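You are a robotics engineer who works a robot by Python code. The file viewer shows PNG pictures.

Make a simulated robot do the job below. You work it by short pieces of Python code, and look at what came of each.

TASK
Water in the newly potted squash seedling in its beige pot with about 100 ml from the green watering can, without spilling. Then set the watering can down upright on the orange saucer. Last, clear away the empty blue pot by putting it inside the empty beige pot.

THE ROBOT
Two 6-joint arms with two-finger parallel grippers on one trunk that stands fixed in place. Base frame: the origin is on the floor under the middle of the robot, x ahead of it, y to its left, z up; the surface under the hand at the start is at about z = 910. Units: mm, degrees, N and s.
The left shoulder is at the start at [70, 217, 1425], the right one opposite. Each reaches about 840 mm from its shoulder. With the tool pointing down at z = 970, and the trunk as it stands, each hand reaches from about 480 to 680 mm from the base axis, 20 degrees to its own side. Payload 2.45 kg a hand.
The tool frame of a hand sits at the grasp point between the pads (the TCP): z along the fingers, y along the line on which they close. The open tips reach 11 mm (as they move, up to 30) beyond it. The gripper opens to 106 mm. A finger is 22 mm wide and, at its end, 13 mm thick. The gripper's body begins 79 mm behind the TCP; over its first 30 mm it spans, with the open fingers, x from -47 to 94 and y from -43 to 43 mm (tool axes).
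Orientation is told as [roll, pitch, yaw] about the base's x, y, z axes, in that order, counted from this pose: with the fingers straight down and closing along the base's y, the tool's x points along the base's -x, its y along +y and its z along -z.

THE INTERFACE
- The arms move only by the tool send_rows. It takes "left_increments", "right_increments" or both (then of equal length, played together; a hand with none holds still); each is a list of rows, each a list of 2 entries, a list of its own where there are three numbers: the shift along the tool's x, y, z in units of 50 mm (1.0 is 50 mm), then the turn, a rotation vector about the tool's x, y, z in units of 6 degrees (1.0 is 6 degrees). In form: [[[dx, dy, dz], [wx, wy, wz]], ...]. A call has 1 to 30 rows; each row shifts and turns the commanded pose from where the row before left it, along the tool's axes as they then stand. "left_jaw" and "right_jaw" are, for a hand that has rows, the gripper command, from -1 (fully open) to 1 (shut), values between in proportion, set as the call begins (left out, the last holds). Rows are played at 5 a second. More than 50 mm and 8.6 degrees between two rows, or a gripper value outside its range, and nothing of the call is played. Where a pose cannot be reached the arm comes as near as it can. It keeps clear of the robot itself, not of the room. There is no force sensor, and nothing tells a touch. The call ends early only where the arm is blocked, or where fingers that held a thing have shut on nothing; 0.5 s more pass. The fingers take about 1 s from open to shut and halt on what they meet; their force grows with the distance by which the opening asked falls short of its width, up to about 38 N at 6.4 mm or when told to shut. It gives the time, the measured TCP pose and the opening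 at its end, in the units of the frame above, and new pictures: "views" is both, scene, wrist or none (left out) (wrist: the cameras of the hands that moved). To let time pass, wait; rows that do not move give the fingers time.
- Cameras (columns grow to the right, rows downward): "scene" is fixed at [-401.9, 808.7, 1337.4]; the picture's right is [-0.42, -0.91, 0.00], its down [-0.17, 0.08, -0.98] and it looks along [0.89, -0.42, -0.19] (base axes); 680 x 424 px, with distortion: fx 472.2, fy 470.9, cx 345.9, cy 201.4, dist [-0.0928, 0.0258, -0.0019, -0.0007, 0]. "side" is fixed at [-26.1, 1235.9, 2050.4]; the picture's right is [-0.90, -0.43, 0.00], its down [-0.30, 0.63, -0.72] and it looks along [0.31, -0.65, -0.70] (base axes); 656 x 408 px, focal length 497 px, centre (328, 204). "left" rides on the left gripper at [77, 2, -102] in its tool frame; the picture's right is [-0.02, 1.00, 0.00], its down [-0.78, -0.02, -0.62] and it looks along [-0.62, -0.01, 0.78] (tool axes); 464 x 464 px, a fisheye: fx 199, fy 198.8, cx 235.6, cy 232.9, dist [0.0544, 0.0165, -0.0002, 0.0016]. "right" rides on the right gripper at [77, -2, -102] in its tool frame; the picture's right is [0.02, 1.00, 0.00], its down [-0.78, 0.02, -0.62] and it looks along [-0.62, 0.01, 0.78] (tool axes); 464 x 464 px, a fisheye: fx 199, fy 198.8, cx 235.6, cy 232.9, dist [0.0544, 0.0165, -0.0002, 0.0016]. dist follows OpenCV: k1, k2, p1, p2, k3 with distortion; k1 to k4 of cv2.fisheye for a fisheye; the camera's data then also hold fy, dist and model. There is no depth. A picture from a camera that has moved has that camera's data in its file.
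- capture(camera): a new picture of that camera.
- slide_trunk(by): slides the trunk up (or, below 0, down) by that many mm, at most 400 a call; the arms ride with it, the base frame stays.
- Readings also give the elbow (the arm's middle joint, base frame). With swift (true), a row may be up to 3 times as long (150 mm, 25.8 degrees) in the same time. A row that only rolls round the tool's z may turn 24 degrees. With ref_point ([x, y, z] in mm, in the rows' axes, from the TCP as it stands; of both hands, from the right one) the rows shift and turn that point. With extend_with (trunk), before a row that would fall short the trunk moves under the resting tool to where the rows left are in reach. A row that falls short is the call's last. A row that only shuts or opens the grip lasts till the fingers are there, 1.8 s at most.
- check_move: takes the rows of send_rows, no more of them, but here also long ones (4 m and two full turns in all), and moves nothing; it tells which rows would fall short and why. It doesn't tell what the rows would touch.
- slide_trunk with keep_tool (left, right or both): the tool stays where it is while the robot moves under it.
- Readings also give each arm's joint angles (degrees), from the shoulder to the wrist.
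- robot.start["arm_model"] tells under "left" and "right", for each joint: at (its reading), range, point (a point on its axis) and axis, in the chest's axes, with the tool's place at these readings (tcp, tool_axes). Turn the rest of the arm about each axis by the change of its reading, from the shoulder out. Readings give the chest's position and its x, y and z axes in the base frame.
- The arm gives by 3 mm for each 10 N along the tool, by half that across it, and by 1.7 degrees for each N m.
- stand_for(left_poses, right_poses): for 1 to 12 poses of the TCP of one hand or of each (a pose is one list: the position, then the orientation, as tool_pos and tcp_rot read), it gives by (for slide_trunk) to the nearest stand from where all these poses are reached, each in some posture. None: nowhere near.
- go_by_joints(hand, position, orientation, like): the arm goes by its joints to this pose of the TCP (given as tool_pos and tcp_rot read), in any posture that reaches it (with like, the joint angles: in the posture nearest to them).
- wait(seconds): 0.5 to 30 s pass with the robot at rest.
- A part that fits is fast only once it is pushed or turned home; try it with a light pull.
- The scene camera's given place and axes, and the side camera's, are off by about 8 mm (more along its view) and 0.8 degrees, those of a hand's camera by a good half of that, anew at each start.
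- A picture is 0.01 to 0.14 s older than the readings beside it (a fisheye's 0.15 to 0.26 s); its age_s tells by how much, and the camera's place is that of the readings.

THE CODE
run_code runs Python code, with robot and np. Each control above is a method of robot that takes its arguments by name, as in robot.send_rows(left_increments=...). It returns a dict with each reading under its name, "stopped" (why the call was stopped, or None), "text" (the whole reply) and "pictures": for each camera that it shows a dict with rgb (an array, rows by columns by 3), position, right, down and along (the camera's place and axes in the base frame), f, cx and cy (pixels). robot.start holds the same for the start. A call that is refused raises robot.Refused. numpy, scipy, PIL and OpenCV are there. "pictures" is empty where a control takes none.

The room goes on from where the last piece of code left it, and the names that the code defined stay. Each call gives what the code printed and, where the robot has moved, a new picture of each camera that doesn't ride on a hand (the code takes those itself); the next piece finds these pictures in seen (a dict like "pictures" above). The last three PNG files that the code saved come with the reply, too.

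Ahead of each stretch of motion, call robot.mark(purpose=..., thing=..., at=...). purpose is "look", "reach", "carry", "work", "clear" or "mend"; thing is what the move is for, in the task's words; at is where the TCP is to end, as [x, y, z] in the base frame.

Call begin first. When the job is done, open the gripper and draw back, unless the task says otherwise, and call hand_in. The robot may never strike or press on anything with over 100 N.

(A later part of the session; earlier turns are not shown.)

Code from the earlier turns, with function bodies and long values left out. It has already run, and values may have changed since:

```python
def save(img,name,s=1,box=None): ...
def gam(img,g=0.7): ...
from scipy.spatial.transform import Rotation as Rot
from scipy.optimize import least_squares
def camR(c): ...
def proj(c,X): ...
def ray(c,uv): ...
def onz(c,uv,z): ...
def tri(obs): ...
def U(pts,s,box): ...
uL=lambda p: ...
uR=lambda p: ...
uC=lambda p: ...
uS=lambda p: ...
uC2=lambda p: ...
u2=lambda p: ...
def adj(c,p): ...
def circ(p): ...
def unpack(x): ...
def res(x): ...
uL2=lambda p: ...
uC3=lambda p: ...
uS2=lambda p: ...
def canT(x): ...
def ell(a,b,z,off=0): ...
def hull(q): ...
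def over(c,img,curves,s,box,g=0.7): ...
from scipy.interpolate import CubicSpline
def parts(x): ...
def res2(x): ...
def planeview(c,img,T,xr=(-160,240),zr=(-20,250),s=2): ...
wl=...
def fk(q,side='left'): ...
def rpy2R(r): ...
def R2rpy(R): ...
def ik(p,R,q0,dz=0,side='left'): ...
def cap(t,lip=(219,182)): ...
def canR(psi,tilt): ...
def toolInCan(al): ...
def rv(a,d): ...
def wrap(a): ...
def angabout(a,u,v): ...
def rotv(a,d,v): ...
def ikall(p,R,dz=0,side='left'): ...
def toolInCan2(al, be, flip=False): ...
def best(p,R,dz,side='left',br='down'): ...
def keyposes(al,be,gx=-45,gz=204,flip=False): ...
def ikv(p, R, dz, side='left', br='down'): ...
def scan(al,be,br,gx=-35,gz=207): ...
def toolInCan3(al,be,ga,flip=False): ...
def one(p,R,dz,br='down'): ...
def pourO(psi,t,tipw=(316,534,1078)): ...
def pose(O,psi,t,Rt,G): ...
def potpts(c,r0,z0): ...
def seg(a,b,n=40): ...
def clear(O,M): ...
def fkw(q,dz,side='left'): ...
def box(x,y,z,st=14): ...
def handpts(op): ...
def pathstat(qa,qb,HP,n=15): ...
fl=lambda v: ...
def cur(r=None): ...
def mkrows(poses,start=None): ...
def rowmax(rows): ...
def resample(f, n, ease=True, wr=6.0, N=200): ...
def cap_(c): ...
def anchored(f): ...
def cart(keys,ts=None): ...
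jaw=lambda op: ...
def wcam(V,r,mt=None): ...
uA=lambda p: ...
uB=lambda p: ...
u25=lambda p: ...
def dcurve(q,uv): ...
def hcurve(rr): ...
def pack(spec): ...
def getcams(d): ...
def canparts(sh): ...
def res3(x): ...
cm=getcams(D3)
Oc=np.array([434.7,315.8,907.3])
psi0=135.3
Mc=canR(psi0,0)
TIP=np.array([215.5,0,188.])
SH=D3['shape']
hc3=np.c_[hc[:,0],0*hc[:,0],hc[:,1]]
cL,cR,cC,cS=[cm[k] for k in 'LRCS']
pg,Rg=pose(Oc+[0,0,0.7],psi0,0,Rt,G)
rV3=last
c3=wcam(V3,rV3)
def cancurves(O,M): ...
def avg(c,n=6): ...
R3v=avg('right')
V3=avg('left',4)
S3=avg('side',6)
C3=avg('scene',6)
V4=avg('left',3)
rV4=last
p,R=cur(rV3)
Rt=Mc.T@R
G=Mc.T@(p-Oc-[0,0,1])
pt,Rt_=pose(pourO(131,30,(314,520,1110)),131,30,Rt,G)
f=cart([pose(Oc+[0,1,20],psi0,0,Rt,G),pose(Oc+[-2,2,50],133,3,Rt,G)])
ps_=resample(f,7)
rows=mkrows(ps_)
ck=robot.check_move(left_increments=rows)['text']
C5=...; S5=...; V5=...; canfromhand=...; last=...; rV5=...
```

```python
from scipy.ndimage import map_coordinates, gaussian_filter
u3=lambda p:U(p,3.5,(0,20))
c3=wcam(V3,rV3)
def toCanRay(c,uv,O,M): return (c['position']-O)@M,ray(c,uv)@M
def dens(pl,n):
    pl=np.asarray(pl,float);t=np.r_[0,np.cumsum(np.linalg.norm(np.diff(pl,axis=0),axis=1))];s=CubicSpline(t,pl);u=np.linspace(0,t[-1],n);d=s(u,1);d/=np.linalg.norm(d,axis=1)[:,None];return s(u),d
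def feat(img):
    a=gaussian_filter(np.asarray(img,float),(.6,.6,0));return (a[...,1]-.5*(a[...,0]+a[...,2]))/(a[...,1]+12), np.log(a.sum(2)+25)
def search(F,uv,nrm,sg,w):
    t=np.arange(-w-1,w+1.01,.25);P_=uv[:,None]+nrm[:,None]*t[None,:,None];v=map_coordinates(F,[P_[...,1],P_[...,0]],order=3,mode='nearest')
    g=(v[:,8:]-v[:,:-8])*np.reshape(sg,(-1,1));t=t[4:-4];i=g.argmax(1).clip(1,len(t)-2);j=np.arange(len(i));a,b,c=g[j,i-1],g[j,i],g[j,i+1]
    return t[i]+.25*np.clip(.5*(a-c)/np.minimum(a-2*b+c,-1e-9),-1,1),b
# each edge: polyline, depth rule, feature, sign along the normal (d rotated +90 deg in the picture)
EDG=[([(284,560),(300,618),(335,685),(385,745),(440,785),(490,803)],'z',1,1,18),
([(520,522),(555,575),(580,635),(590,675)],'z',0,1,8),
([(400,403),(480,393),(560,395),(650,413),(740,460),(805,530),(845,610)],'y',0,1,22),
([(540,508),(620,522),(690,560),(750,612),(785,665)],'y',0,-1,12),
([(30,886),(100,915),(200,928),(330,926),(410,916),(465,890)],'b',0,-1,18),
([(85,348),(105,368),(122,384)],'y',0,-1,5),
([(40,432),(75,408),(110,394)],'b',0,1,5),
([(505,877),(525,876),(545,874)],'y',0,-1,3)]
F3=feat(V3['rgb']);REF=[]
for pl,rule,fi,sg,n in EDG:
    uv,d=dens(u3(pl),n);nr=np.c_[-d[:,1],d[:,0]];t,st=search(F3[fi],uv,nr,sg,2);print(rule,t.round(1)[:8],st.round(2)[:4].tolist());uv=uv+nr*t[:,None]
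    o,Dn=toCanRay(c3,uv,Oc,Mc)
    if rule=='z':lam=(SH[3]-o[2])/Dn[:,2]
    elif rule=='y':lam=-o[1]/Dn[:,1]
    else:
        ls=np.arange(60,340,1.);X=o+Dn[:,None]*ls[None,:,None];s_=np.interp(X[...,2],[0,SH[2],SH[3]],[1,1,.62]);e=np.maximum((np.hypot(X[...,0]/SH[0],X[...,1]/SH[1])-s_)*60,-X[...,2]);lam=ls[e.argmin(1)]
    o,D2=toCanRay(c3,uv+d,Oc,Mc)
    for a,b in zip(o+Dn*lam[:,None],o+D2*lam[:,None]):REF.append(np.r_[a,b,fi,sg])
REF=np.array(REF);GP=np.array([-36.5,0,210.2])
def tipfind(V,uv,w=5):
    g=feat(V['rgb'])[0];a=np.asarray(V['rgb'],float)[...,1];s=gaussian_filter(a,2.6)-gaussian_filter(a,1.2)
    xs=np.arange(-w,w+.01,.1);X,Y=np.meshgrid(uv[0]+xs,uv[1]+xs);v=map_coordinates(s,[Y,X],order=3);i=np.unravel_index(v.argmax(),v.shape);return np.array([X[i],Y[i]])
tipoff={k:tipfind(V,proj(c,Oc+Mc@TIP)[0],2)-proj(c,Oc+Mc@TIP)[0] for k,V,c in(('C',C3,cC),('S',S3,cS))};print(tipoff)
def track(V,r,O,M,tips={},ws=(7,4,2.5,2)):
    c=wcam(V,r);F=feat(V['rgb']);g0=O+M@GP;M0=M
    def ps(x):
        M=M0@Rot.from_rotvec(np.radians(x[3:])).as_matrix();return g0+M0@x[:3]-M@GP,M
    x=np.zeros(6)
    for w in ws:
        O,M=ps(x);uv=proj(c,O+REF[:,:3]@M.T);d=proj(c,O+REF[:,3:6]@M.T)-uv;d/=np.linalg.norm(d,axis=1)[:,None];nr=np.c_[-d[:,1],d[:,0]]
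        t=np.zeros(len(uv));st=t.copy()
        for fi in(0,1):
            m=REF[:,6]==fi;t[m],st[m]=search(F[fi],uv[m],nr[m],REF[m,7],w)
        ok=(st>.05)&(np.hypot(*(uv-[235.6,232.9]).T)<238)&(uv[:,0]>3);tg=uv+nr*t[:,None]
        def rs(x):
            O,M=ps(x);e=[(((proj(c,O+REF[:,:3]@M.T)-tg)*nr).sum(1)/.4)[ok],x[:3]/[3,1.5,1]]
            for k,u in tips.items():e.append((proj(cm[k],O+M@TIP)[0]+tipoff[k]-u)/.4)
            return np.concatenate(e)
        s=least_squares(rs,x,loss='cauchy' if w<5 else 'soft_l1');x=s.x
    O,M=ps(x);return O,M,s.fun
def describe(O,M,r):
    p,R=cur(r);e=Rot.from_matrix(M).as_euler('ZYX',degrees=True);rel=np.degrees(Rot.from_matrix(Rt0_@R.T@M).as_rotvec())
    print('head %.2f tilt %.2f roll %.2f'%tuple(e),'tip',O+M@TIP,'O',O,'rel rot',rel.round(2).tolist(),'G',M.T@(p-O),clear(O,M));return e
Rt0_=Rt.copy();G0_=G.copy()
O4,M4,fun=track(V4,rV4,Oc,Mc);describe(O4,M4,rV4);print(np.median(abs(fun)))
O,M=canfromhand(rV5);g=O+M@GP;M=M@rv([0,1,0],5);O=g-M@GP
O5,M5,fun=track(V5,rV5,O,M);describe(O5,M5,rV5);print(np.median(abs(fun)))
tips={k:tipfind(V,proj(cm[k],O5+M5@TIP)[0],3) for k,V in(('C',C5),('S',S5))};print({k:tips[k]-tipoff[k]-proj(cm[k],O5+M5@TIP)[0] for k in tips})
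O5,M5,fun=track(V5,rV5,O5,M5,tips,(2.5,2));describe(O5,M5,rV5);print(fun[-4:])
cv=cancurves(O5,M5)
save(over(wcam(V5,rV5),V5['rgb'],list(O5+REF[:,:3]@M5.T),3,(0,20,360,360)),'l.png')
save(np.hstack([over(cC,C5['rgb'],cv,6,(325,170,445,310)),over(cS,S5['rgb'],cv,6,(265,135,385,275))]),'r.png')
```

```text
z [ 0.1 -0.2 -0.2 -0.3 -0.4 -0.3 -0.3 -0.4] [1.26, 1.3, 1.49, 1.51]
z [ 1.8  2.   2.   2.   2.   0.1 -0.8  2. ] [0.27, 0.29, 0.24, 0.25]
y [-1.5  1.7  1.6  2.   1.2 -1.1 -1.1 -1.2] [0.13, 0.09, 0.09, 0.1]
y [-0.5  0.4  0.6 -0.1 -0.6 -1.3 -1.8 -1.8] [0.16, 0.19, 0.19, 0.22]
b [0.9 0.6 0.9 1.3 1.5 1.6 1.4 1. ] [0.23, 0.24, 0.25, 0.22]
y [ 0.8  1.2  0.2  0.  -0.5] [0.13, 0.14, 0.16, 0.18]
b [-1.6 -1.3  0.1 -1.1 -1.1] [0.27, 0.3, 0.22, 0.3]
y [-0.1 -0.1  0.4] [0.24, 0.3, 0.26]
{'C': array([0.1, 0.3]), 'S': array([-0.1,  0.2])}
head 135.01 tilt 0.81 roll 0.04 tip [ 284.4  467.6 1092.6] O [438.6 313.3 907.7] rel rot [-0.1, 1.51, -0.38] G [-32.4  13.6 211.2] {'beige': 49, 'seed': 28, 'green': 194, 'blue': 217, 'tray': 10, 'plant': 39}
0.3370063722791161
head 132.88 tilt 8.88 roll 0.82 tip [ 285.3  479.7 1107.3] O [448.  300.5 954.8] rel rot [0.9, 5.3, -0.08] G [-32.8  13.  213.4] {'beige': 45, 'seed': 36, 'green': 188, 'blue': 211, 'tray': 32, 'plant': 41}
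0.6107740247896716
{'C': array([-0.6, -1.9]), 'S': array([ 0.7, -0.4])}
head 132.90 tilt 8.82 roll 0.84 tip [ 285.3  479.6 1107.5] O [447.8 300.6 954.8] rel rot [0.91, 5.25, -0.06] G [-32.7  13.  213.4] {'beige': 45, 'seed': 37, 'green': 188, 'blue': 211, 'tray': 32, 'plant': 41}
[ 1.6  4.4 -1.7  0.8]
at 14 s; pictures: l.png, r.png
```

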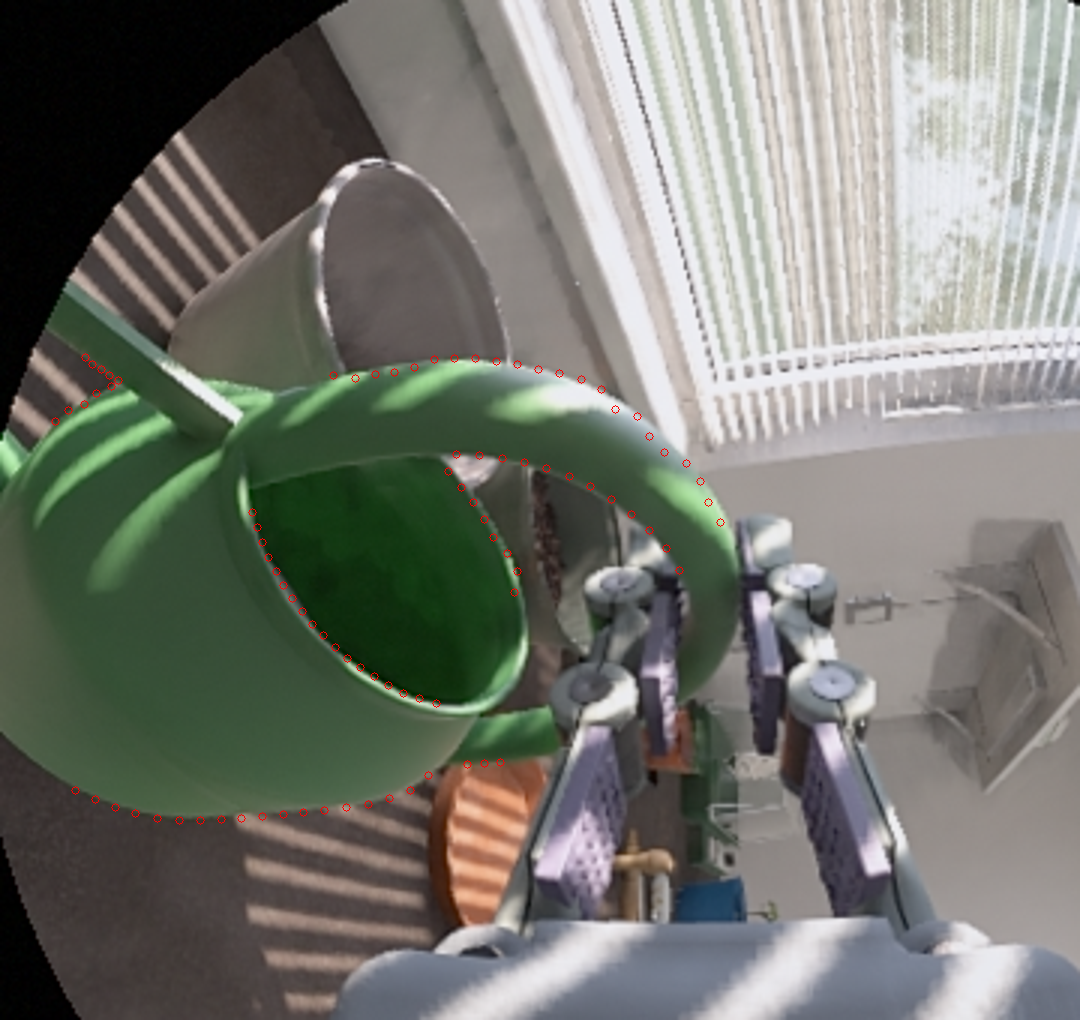

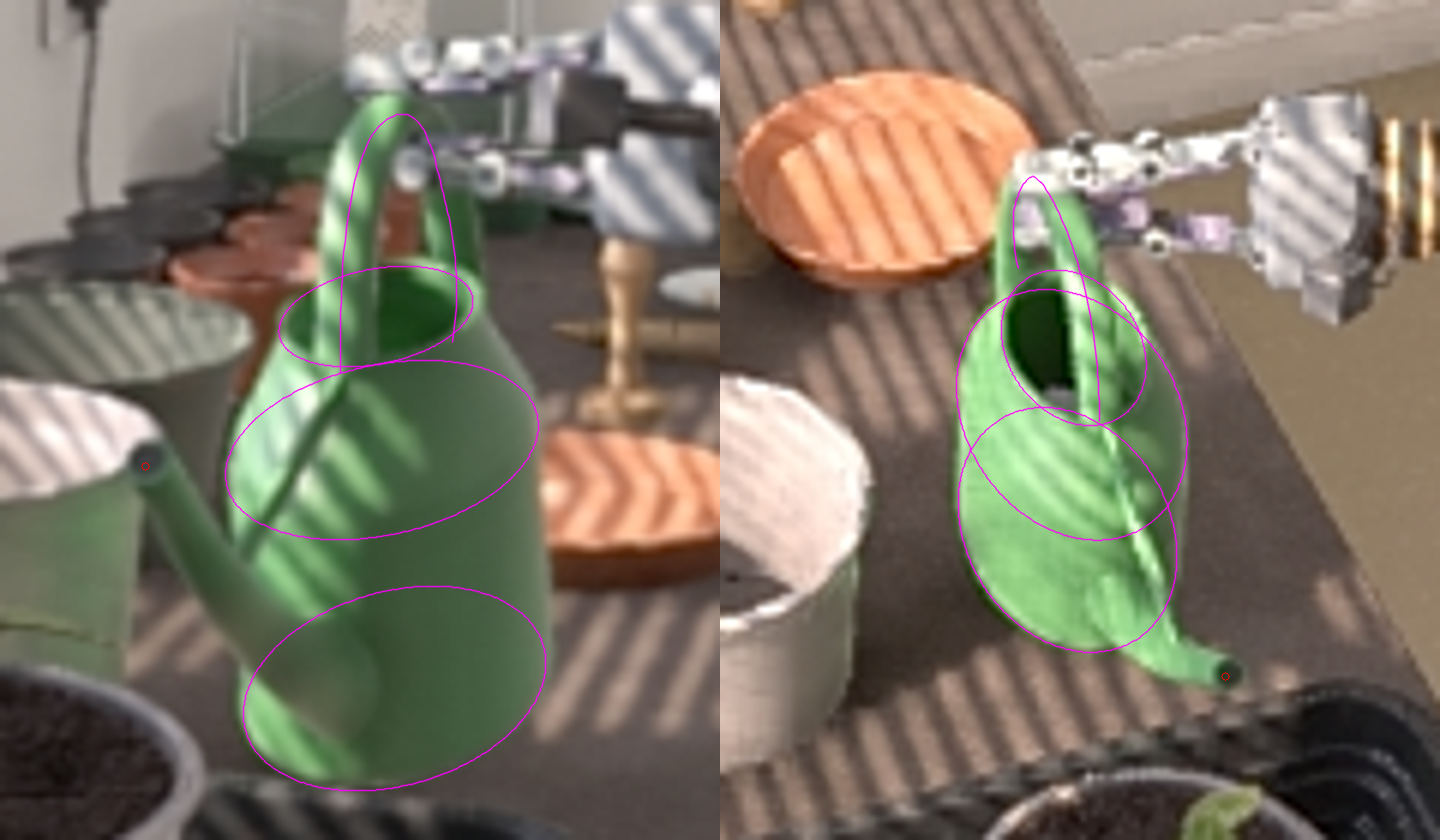

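```python
def setgrip(O,M,r):
    global Rt,G
    p,R=cur(r);Rt=M.T@R;G=M.T@(p-O)
g=O5+M5@GP;M5=M5@rv([0,1,0],-.4);O5=g-M5@GP;setgrip(O5,M5,rV5)
def runpath(keys,n,lag=(0,),mincl=8,go=True,jawv=None):
    global last
    ps_=resample(cart(keys),n);rows=mkrows(ps_);ck=robot.check_move(left_increments=rows)['text'];mc={}
    for p,R in ps_:
        for l in lag:
            M=R@Rt.T;g=p-M@G+M@GP;M=M@rv([0,1,0],-l)
            for k,v in clear(g-M@GP,M).items():mc[k]=min(v,mc.get(k,999))
    print(ck,rowmax(rows),mc,one(*ps_[-1],42)[1])
    if go and ck.startswith('every') and min(mc.values())>=mincl:
        last=robot.send_rows(left_increments=rows);print({k:last[k] for k in('stopped','clock','left_tool_pos','left_tcp_rot','left_opening','left_joint angles','trunk travel left (down, up)')},'aim',keys[-1][0]);return True
    return False
keys=[pose(pourO(130,18,(297,498,1118)),130,18,Rt,G),pose(pourO(129,28,(313,519,1118)),129,28,Rt,G)]
robot.mark(purpose='carry',thing='green watering can',at=fl(keys[-1][0]))
def look(dt=0):
    V=avg('left',3);Sx=avg('side',6);Cx=avg('scene',4);best=None
    for d in np.atleast_1d(dt):
        O,M=canfromhand();g=O+M@GP;M=M@rv([0,1,0],d);O,M,fun=track(V,last,g-M@GP,M);sc_=(abs(fun)<1.5).sum()
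        if best is None or sc_>best[0]:best=(sc_,O,M)
    _,O,M=best;describe(O,M,last)
    tips={k:tipfind(W,proj(cm[k],O+M@TIP)[0],3) for k,W in(('C',Cx),('S',Sx))};print(best[0],tips,{k:tips[k]-tipoff[k]-proj(cm[k],O+M@TIP)[0] for k in tips},tri([(cm[k],tips[k]-tipoff[k]) for k in tips]))
    return dict(V=V,S=Sx,C=Cx,O=O,M=M,r=last,tips=tips)
def show(k):
    O,M=k['O'],k['M'];cv=cancurves(O,M)
    save(over(wcam(k['V'],k['r']),k['V']['rgb'],list(O+REF[:,:3]@M.T),2.5,(0,20,360,360)),'l.png')
    save(np.hstack([over(cC,k['C']['rgb'],cv[2:3]+cv[4:],5,(250,140,440,325)),over(cS,k['S']['rgb'],cv[4:],5,(270,135,385,320))]),'r.png')
if runpath(keys,16,(0,7)):
    K6=look([0,-3,-6,-9]);show(K6)
```

```text
every row is in reach (np.float64(7.7), np.float64(1.5)) {'beige': 16, 'seed': 38, 'green': 163, 'blue': 180, 'tray': 33, 'plant': 42} [-44.9  51.    0.  138.1 -66.6 -55.7  20.7]
{'stopped': None, 'clock': 18.4, 'left_tool_pos': [432.1, 350.7, 1255.4], 'left_tcp_rot': [93.8, -8.0, -71.7], 'left_opening': 14.0, 'left_joint angles': [-45.1, 50.8, 0.0, 137.9, -67.0, -55.6, 20.8], 'trunk travel left (down, up)': [-939.0, 1.0]} aim [ 433.3  349.8 1257. ]
head 129.29 tilt 27.75 roll -0.46 tip [ 311.3  518.  1120.1] O [ 488.7  303.7 1054.1] rel rot [0.33, 4.85, 0.12] G [-29.8  12.3 211.9] {'beige': 18, 'seed': 55, 'green': 164, 'blue': 182, 'tray': 80, 'plant': 51}
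61 {'C': array([320.3, 239.8]), 'S': array([333.1, 252.6])} {'C': array([-1.1,  0.5]), 'S': array([0.5, 1.4])} (array([ 308.2,  521.4, 1120.4]), [array([-0.1,  0. ]), array([ 0.1, -0.1])])
at 18 s; pictures: scene, side, l.png, r.png
```

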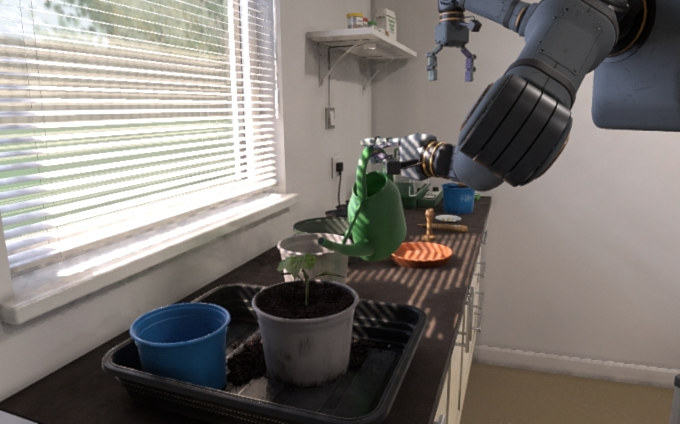

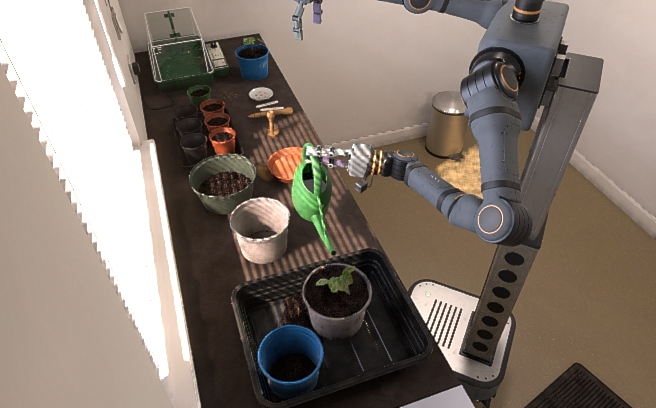

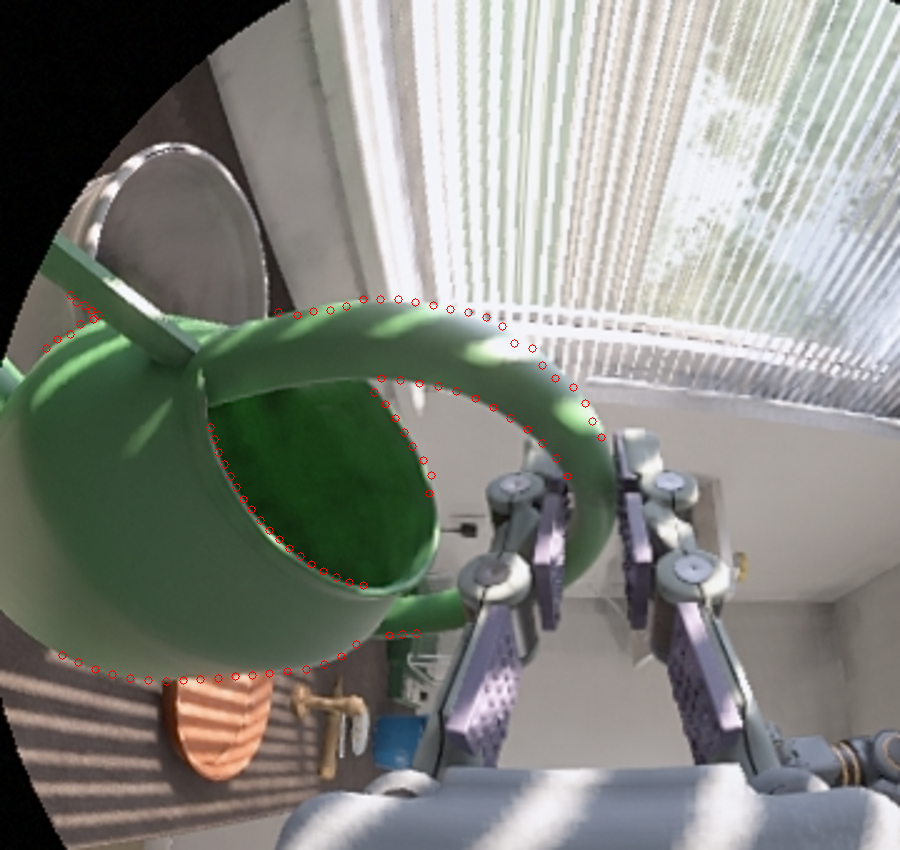

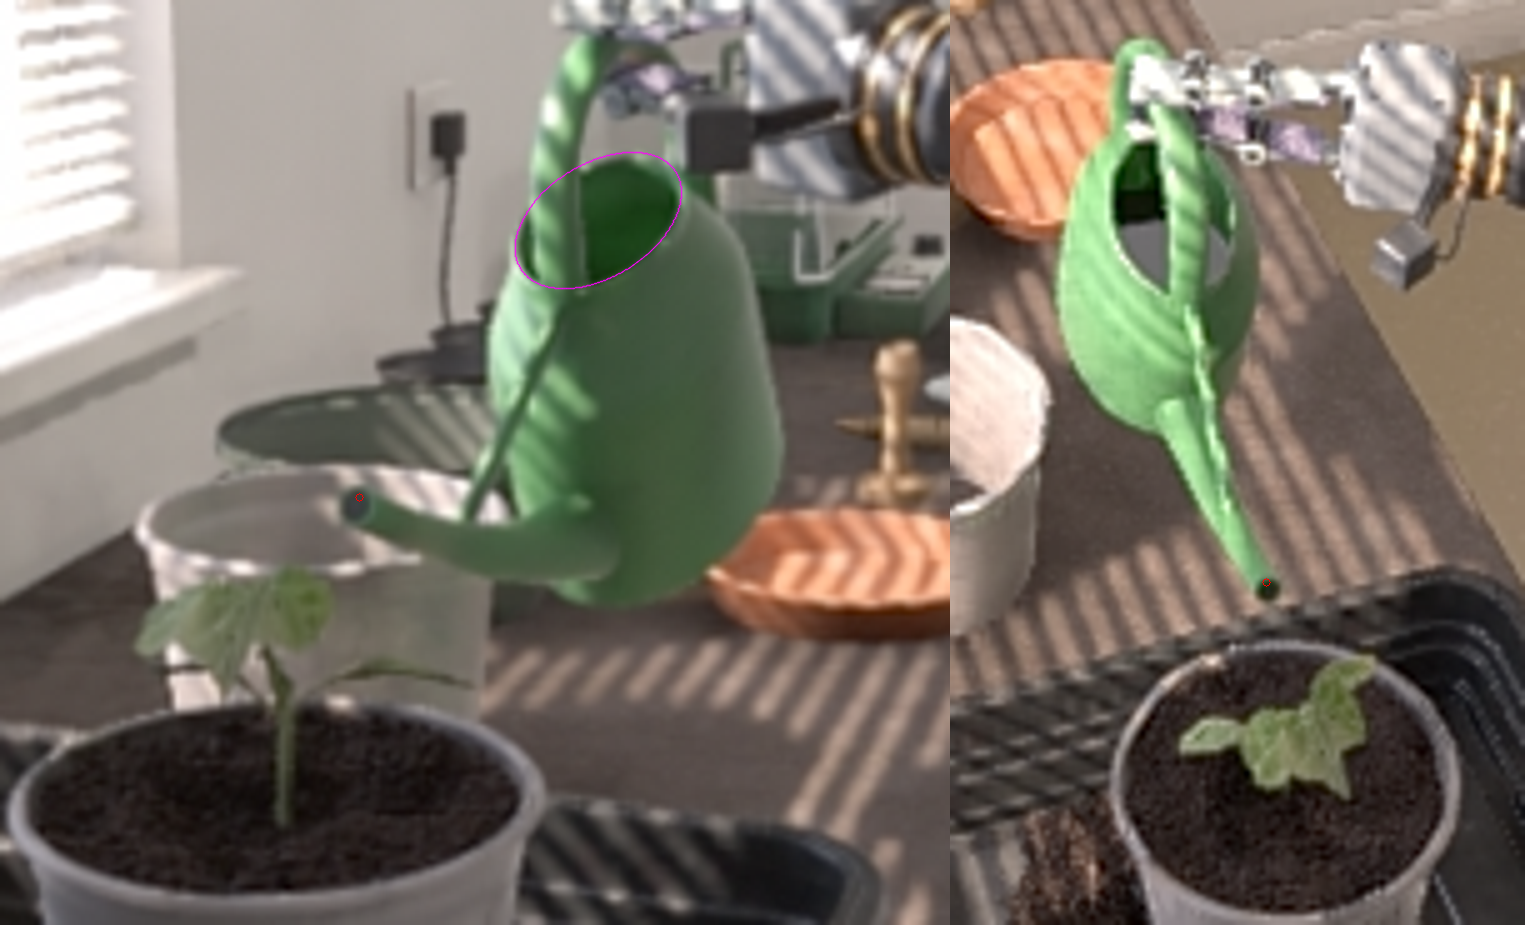

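```python
gq=1.5
X,Y,Zg=np.meshgrid(np.arange(-78,78,gq)+gq/2,np.arange(-54,54,gq)+gq/2,np.arange(4,148,gq)+gq/2,indexing='ij')
sc=np.interp(Zg,[0,98,148],[1,1,0.63]);m=(X/(76.5*sc-2))**2+(Y/(53.1*sc-1.6))**2<1
VP=np.stack([X[m],Y[m],Zg[m]],1)
def vol(M,q):
    up=M[2];return np.clip((np.asarray(q)@up-VP@up)/gq+.5,0,1).sum()*gq**3/1000
def refine(k):
    # grip point from the hand, tip from the two fixed cameras, roll from the hand camera
    p,R=cur(k['r']);O,M=k['O'],k['M'];g0=O+M@GP
    def ps(x):
        M2=M@Rot.from_rotvec(np.radians(x[3:])).as_matrix();return g0+M@x[:3]-M2@GP,M2
    def rs(x):
        O2,M2=ps(x);return np.concatenate([(proj(cm[c],O2+M2@TIP)[0]+tipoff[c]-u)/.25 for c,u in k['tips'].items()]+[(M2.T@(p-O2)-[-33,12.7,212.3])/[1,.5,.3],[x[3]/.1]])
    return ps(least_squares(rs,np.zeros(6)).x)
def edge(k,pr=True):
    O,M=refine(k);img=np.asarray(k['S']['rgb'],float);lum=img@[.299,.587,.114]
    o=(cS['position']-O)@M;xs=np.arange(-75,25,.5);out=[]
    for ym in(-25,-22,-19):
        y=ym+(ym-o[1])*144/(o[2]-148)
        uv=proj(cS,O+np.c_[xs,0*xs+y,0*xs+4]@M.T);v=map_coordinates(lum,[uv[:,1],uv[:,0]],order=3);b=map_coordinates(img[...,2]-.6*img[...,1],[uv[:,1],uv[:,0]],order=3)
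        g=v[8:]-v[:-8];g=np.where((v[8:]<115)&(b[8:]>b[:-8]),g,0);i=g.argmax();w=np.clip(g[max(0,i-6):i+7]-g[i]*.5,0,None);x=(xs[4:-4][max(0,i-6):i+7]*w).sum()/w.sum();out.append([x,y,vol(M,[x,y,4])])
    out=np.array(out);e=Rot.from_matrix(M).as_euler('ZYX',degrees=True);p,R=cur(k['r'])
    if pr:print('head,tilt,roll',e.round(2).tolist(),'hand tilt %.2f'%Rot.from_matrix(R@Rt0_.T).as_euler('ZYX',degrees=True)[1],'tip',O+M@TIP,'edge',out.round(1).tolist(),'V %.0f'%out[:,2].mean(),'cap(lip) %.0f cap(centre) %.0f'%(vol(M,TIP+[4,0,-3.3]),vol(M,TIP)))
    return O,M,out
O,M,_=edge(K6)
def showS(k,O,M,out,s=20):
    c=proj(cS,O+M@[0,0,148])[0].round().astype(int)
    return over(cS,k['S']['rgb'],[O+ell(SH[4],SH[5],SH[3])@M.T,O+ell(74.5,51.5,4)@M.T]+[O+M@[x,y,4] for x,y,_ in out],s,(c[0]-22,c[1]-26,c[0]+22,c[1]+26))
save(showS(K6,O,M,_),'s.png')
for t in np.arange(32,40,.5):print(t,round(vol(canR(0,t),TIP+[4,0,-3.3])),end='; ')
for k in 'LR':
    for uv in wl[k]:
        for h in np.arange(90,0,-0.25):
            q=(onz(cm[k],uv,Oc[2]+h)[0]-Oc)@Mc
            if (q[0]/74.5)**2+(q[1]/51.5)**2>1: print(k,h,round(vol(np.eye(3),[0,0,h])),end='; ');break
```

```text
head,tilt,roll [129.45, 27.13, -0.39] hand tilt 22.90 tip [ 308.3  521.3 1120.4] edge [[-55.0, -3.3, 344.5], [-55.2, 0.1, 345.4], [-54.8, 3.4, 342.7]] V 344 cap(lip) 822 cap(centre) 884
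32.0 526; 32.5 494; 33.0 463; 33.5 433; 34.0 404; 34.5 376; 35.0 349; 35.5 323; 36.0 298; 36.5 275; 37.0 252; 37.5 231; 38.0 211; 38.5 191; 39.0 173; 39.5 156; L 36.0 386; L 19.25 184; L 26.25 269; L 38.0 410; L 26.5 272; R 23.5 235; R 28.5 296; R 35.25 377; R 35.25 377; R 33.5 356;
at 18 s; pictures: s.png
```

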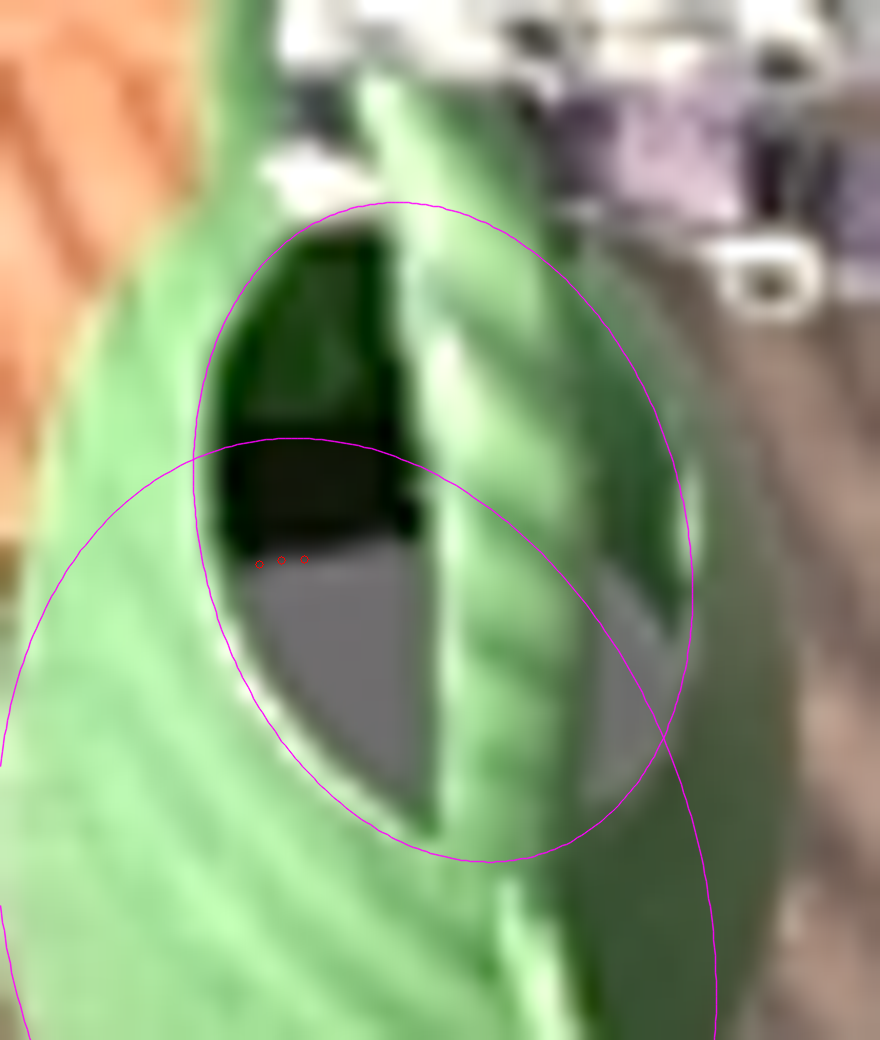

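```python
O,M=refine(K6);setgrip(O,M,K6['r'])
for t,z in((35,1096),(37,1093),(38.5,1092),(40,1090)):
    Oq=pourO(129.5,t,(311,520,z));print(t,one(*pose(Oq,129.5,t,Rt,G),42)[1],clear(Oq,canR(129.5,t)))
keys=[pose(pourO(129.5,33.5,(311,520,1099)),129.5,33.5,Rt,G)]
robot.mark(purpose='work',thing='water the squash seedling from the green watering can',at=fl(pose(pourO(129.5,37.3,(311,520,1093)),129.5,37.3,Rt,G)[0]))
if runpath(keys,8,(0,1)):
    K7=look([0]);show(K7);O,M,o_=edge(K7);save(showS(K7,O,M,o_),'s.png')
```

```text
35 [-51.   66.6   0.  137.4 -67.2 -69.3  39.7] {'beige': 21, 'seed': 39, 'green': 169, 'blue': 169, 'tray': 71, 'plant': 33}
37 [-54.8  78.3   0.  137.7 -64.  -79.5  47.3] {'beige': 25, 'seed': 38, 'green': 173, 'blue': 168, 'tray': 71, 'plant': 32}
38.5 [-58.5  90.    0.  138.  -59.7 -89.8  54. ] {'beige': 28, 'seed': 38, 'green': 176, 'blue': 168, 'tray': 73, 'plant': 31}
40 [-58.9  90.    0.  138.2 -60.3 -90.5  55.3] {'beige': 31, 'seed': 38, 'green': 179, 'blue': 167, 'tray': 74, 'plant': 30}
every row is in reach (np.float64(2.3), np.float64(1.1)) {'beige': 16, 'seed': 41, 'green': 165, 'blue': 170, 'tray': 71, 'plant': 35} [-49.2  61.4   0.  137.3 -68.  -64.7  35.4]
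{'stopped': None, 'clock': 20.8, 'left_tool_pos': [426.8, 359.9, 1257.2], 'left_tcp_rot': [95.6, -14.5, -72.3], 'left_opening': 14.0, 'left_joint angles': [-49.1, 61.3, 0.0, 137.3, -68.0, -64.4, 35.6], 'trunk travel left (down, up)': [-939.0, 1.0]} aim [ 424.6  362.2 1256.6]
head 128.94 tilt 34.26 roll 0.14 tip [ 315.4  517.  1098.2] O [ 493.5  295.8 1064.2] rel rot [0.38, 4.66, -0.34] G [-32.9  12.1 211.2] {'beige': 23, 'seed': 42, 'green': 166, 'blue': 173, 'tray': 73, 'plant': 39}
55 {'C': array([321.5, 251.4]), 'S': array([332.4, 257. ])} {'C': array([0.2, 0.4]), 'S': array([1.2, 0.9])} (array([ 311.3,  518.4, 1098.7]), [array([-0.1,  0. ]), array([ 0.1, -0.1])])
head,tilt,roll [129.7, 33.51, 0.57] hand tilt 29.60 tip [ 311.7  518.  1098.7] edge [[-39.3, -6.0, 334.6], [-39.2, -2.7, 334.1], [-38.8, 0.7, 331.6]] V 333 cap(lip) 433 cap(centre) 500
at 21 s; pictures: scene, side, l.png, r.png, s.png
```

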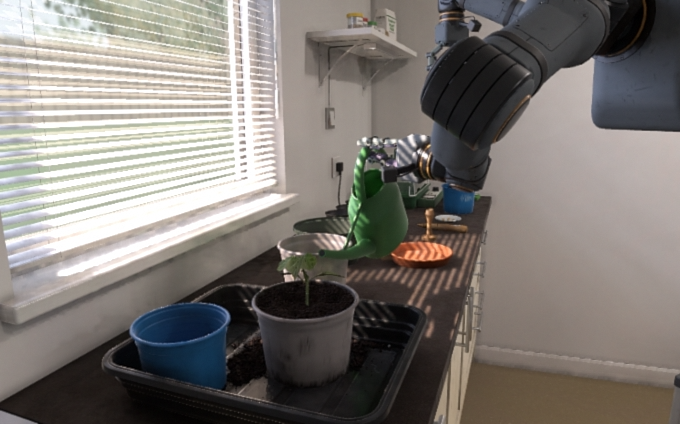

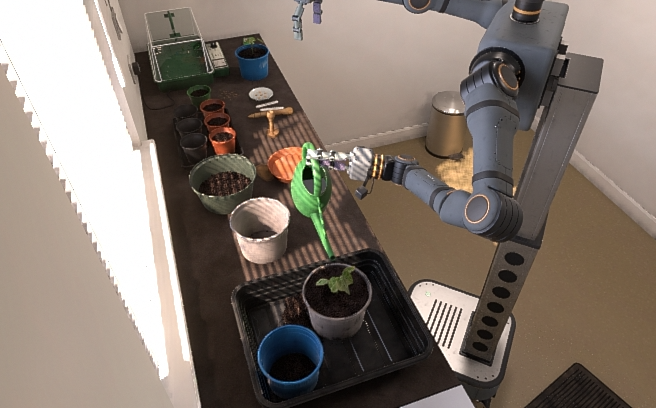

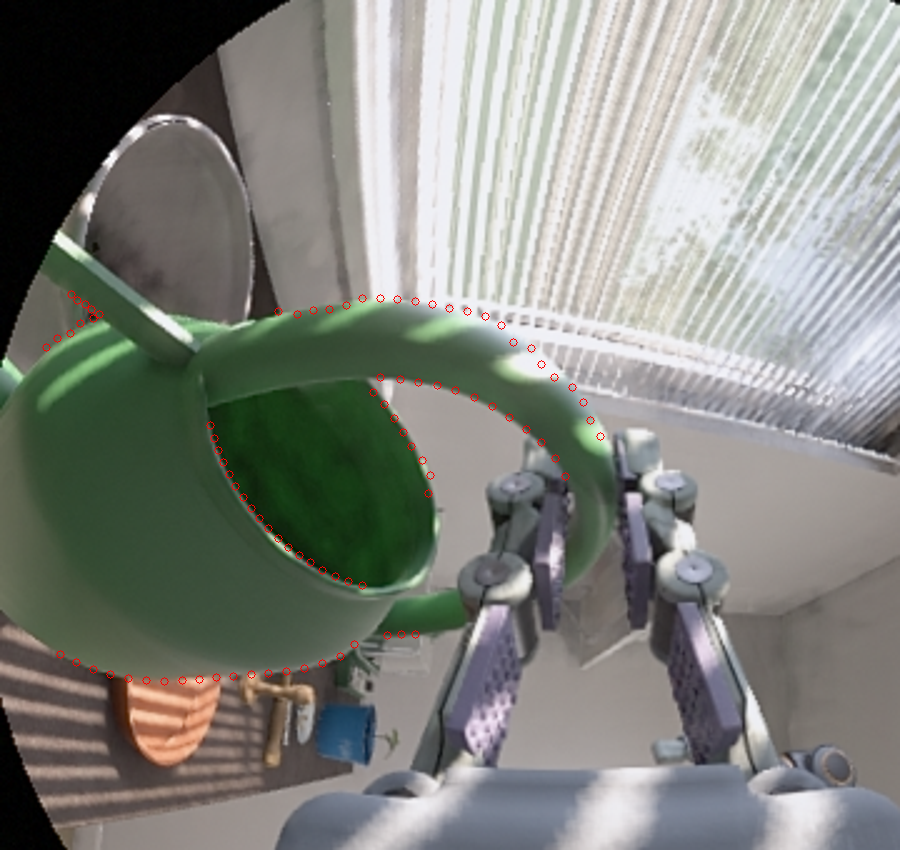

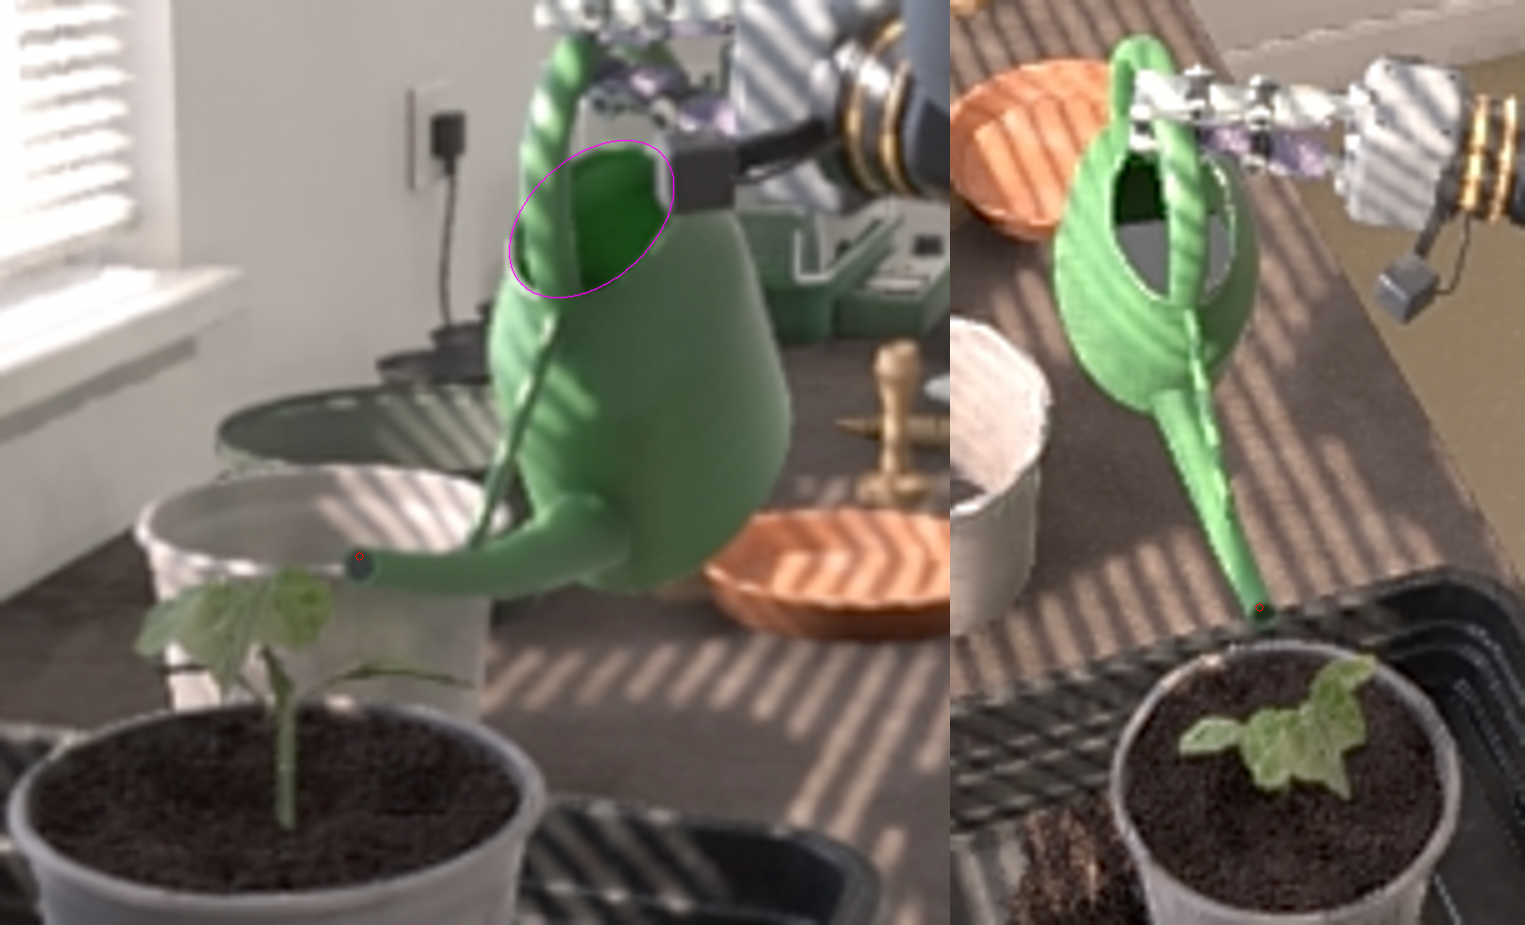

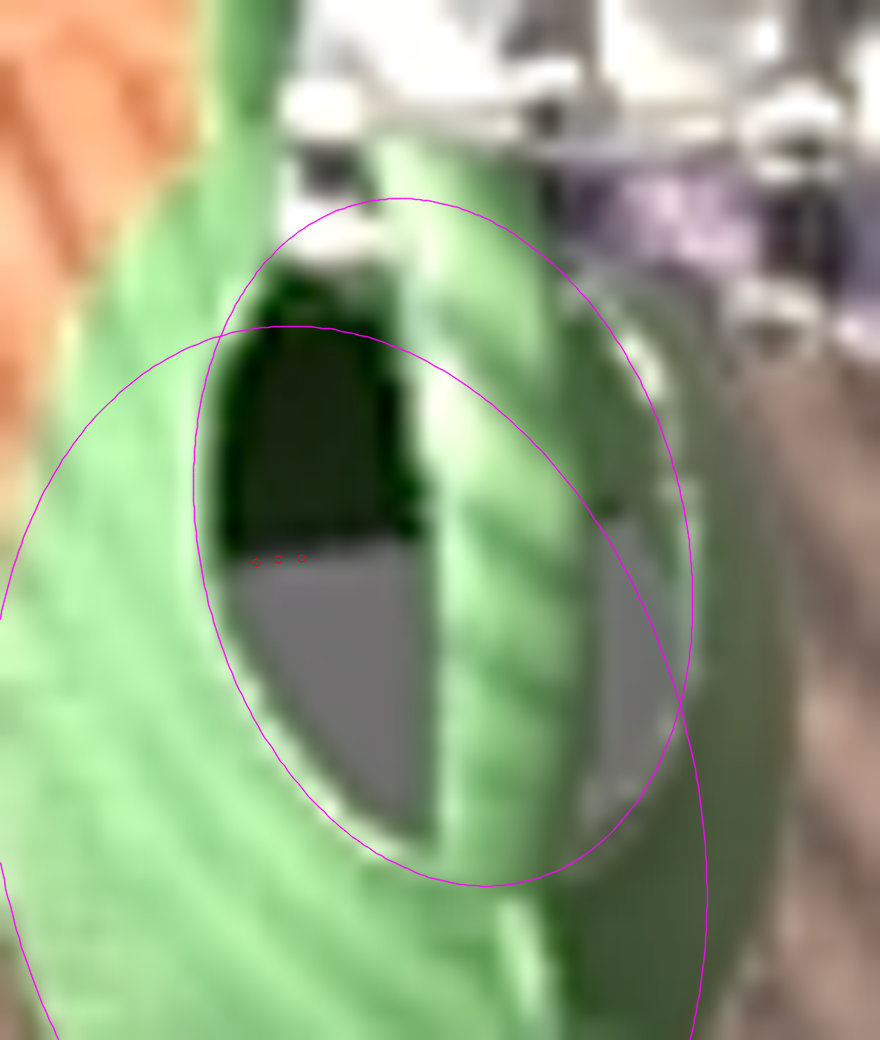

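```python
O6,M6=refine(K6);setgrip(O6,M6,K6['r']);RtK,GK=Rt.copy(),G.copy()
c6=wcam(K6['V'],K6['r']);sel=np.r_[3:18,62:76]
uv6=proj(c6,K6['O']+REF[sel,:3]@K6['M'].T);d=proj(c6,K6['O']+REF[sel,3:6]@K6['M'].T)-uv6;d/=np.linalg.norm(d,axis=1)[:,None];nr6=np.c_[-d[:,1],d[:,0]]
J6=((proj(c6,K6['O']+((REF[sel,:3]-GP)@rv([0,1,0],1).T+GP)@K6['M'].T)-uv6)*nr6).sum(1)
def wedge(V):
    F=feat(V['rgb']);return np.r_[search(F[1],uv6[:15],nr6[:15],1,4)[0],search(F[0],uv6[15:],nr6[15:],-1,4)[0]]
w6=wedge(K6['V'])
def relrot(V):
    e=(wedge(V)-w6)/J6;return np.median(e[7:15]),np.median(e[15:])
def refine(k):
    p,R=cur(k['r']);M=R@RtK.T;g=p-M@GK+M@GP;a=relrot(k['V']);M=M@rv([0,1,0],a[0]);return g-M@GP,M
def mouthoff(k):
    O,M=refine(k);lum=np.asarray(k['S']['rgb'],float)@[.299,.587,.114];o=[]
    for y in(-20,-17,-14):
        xs=np.arange(25,55,.25);uv=proj(cS,O+np.c_[xs,0*xs+y,0*xs+148]@M.T);v=map_coordinates(lum,[uv[:,1],uv[:,0]],order=3);lo=v[:10].mean();o.append(xs[np.argmax(v>lo+.5*(v.max()-lo))])
    return np.round(o,1).tolist()
for k in(K6,K7):print(relrot(k['V']),mouthoff(k));edge(k)
def snap(n=4):
    return dict(S=avg('side',n),C=avg('scene',1),V=avg('left',2),r=last)
def pourstep(t,n=5):
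    global last
    O,M=canfromhand();e=Rot.from_matrix(M).as_euler('ZYX',degrees=True)
    h=np.interp(t,[34,37,40],[129.7,132,134]);z=np.interp(t,[34,37,40],[1097,1094,1092])
    return runpath([pose(pourO(h,t,(312,521,z)),h,t,Rt,G)],n)
pourstep(36.0,6)
fr=[cap_('scene') for i in range(4)];K8=snap();O,M,o_=edge(K8);print(relrot(K8['V']),mouthoff(K8))
save(np.hstack([over(cC,v['rgb'],[],5,(280,235,345,325)) for v in [K7['C'],fr[0],fr[3],K8['C']]]),'r.png');save(showS(K8,O,M,o_),'s.png')
```

```text
(np.float64(0.0), np.float64(0.0)) [32.0, 35.8, 39.0]
head,tilt,roll [129.45, 27.13, -0.39] hand tilt 22.90 tip [ 308.3  521.3 1120.4] edge [[-55.0, -3.3, 344.5], [-55.2, 0.1, 345.4], [-54.8, 3.4, 342.7]] V 344 cap(lip) 822 cap(centre) 884
(np.float64(-0.4004711408705457), np.float64(-0.09327749122658129)) [34.5, 38.5, 40.2]
head,tilt,roll [129.64, 33.43, 0.48] hand tilt 29.60 tip [ 312.5  517.4 1099.8] edge [[-38.1, -5.9, 325.9], [-38.1, -2.6, 325.7], [-37.6, 0.8, 323.3]] V 325 cap(lip) 438 cap(centre) 505
every row is in reach (np.float64(2.8), np.float64(0.6)) {'beige': 16, 'seed': 39, 'green': 165, 'blue': 168, 'tray': 71, 'plant': 33} [-48.9  63.5   0.  136.9 -66.7 -68.   38.4]
{'stopped': None, 'clock': 23.5, 'left_tool_pos': [424.7, 372.8, 1261.5], 'left_tcp_rot': [97.2, -16.2, -71.2], 'left_opening': 14.0, 'left_joint angles': [-50.9, 69.6, 0.0, 137.0, -65.7, -72.9, 41.4], 'trunk travel left (down, up)': [-939.0, 1.0]} aim [ 425.7  372.  1260.9]
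head,tilt,roll [130.62, 35.43, -0.49] hand tilt 31.75 tip [ 311.6  524.5 1097.6] edge [[-37.4, -2.4, 346.8], [-38.0, 0.9, 350.5], [-38.4, 4.3, 353.3]] V 350 cap(lip) 327 cap(centre) 387
(np.float64(-0.5472348404115892), np.float64(-0.5645277253623694)) [35.2, 38.0, 39.8]
at 24 s; pictures: scene, side, r.png, s.png
```

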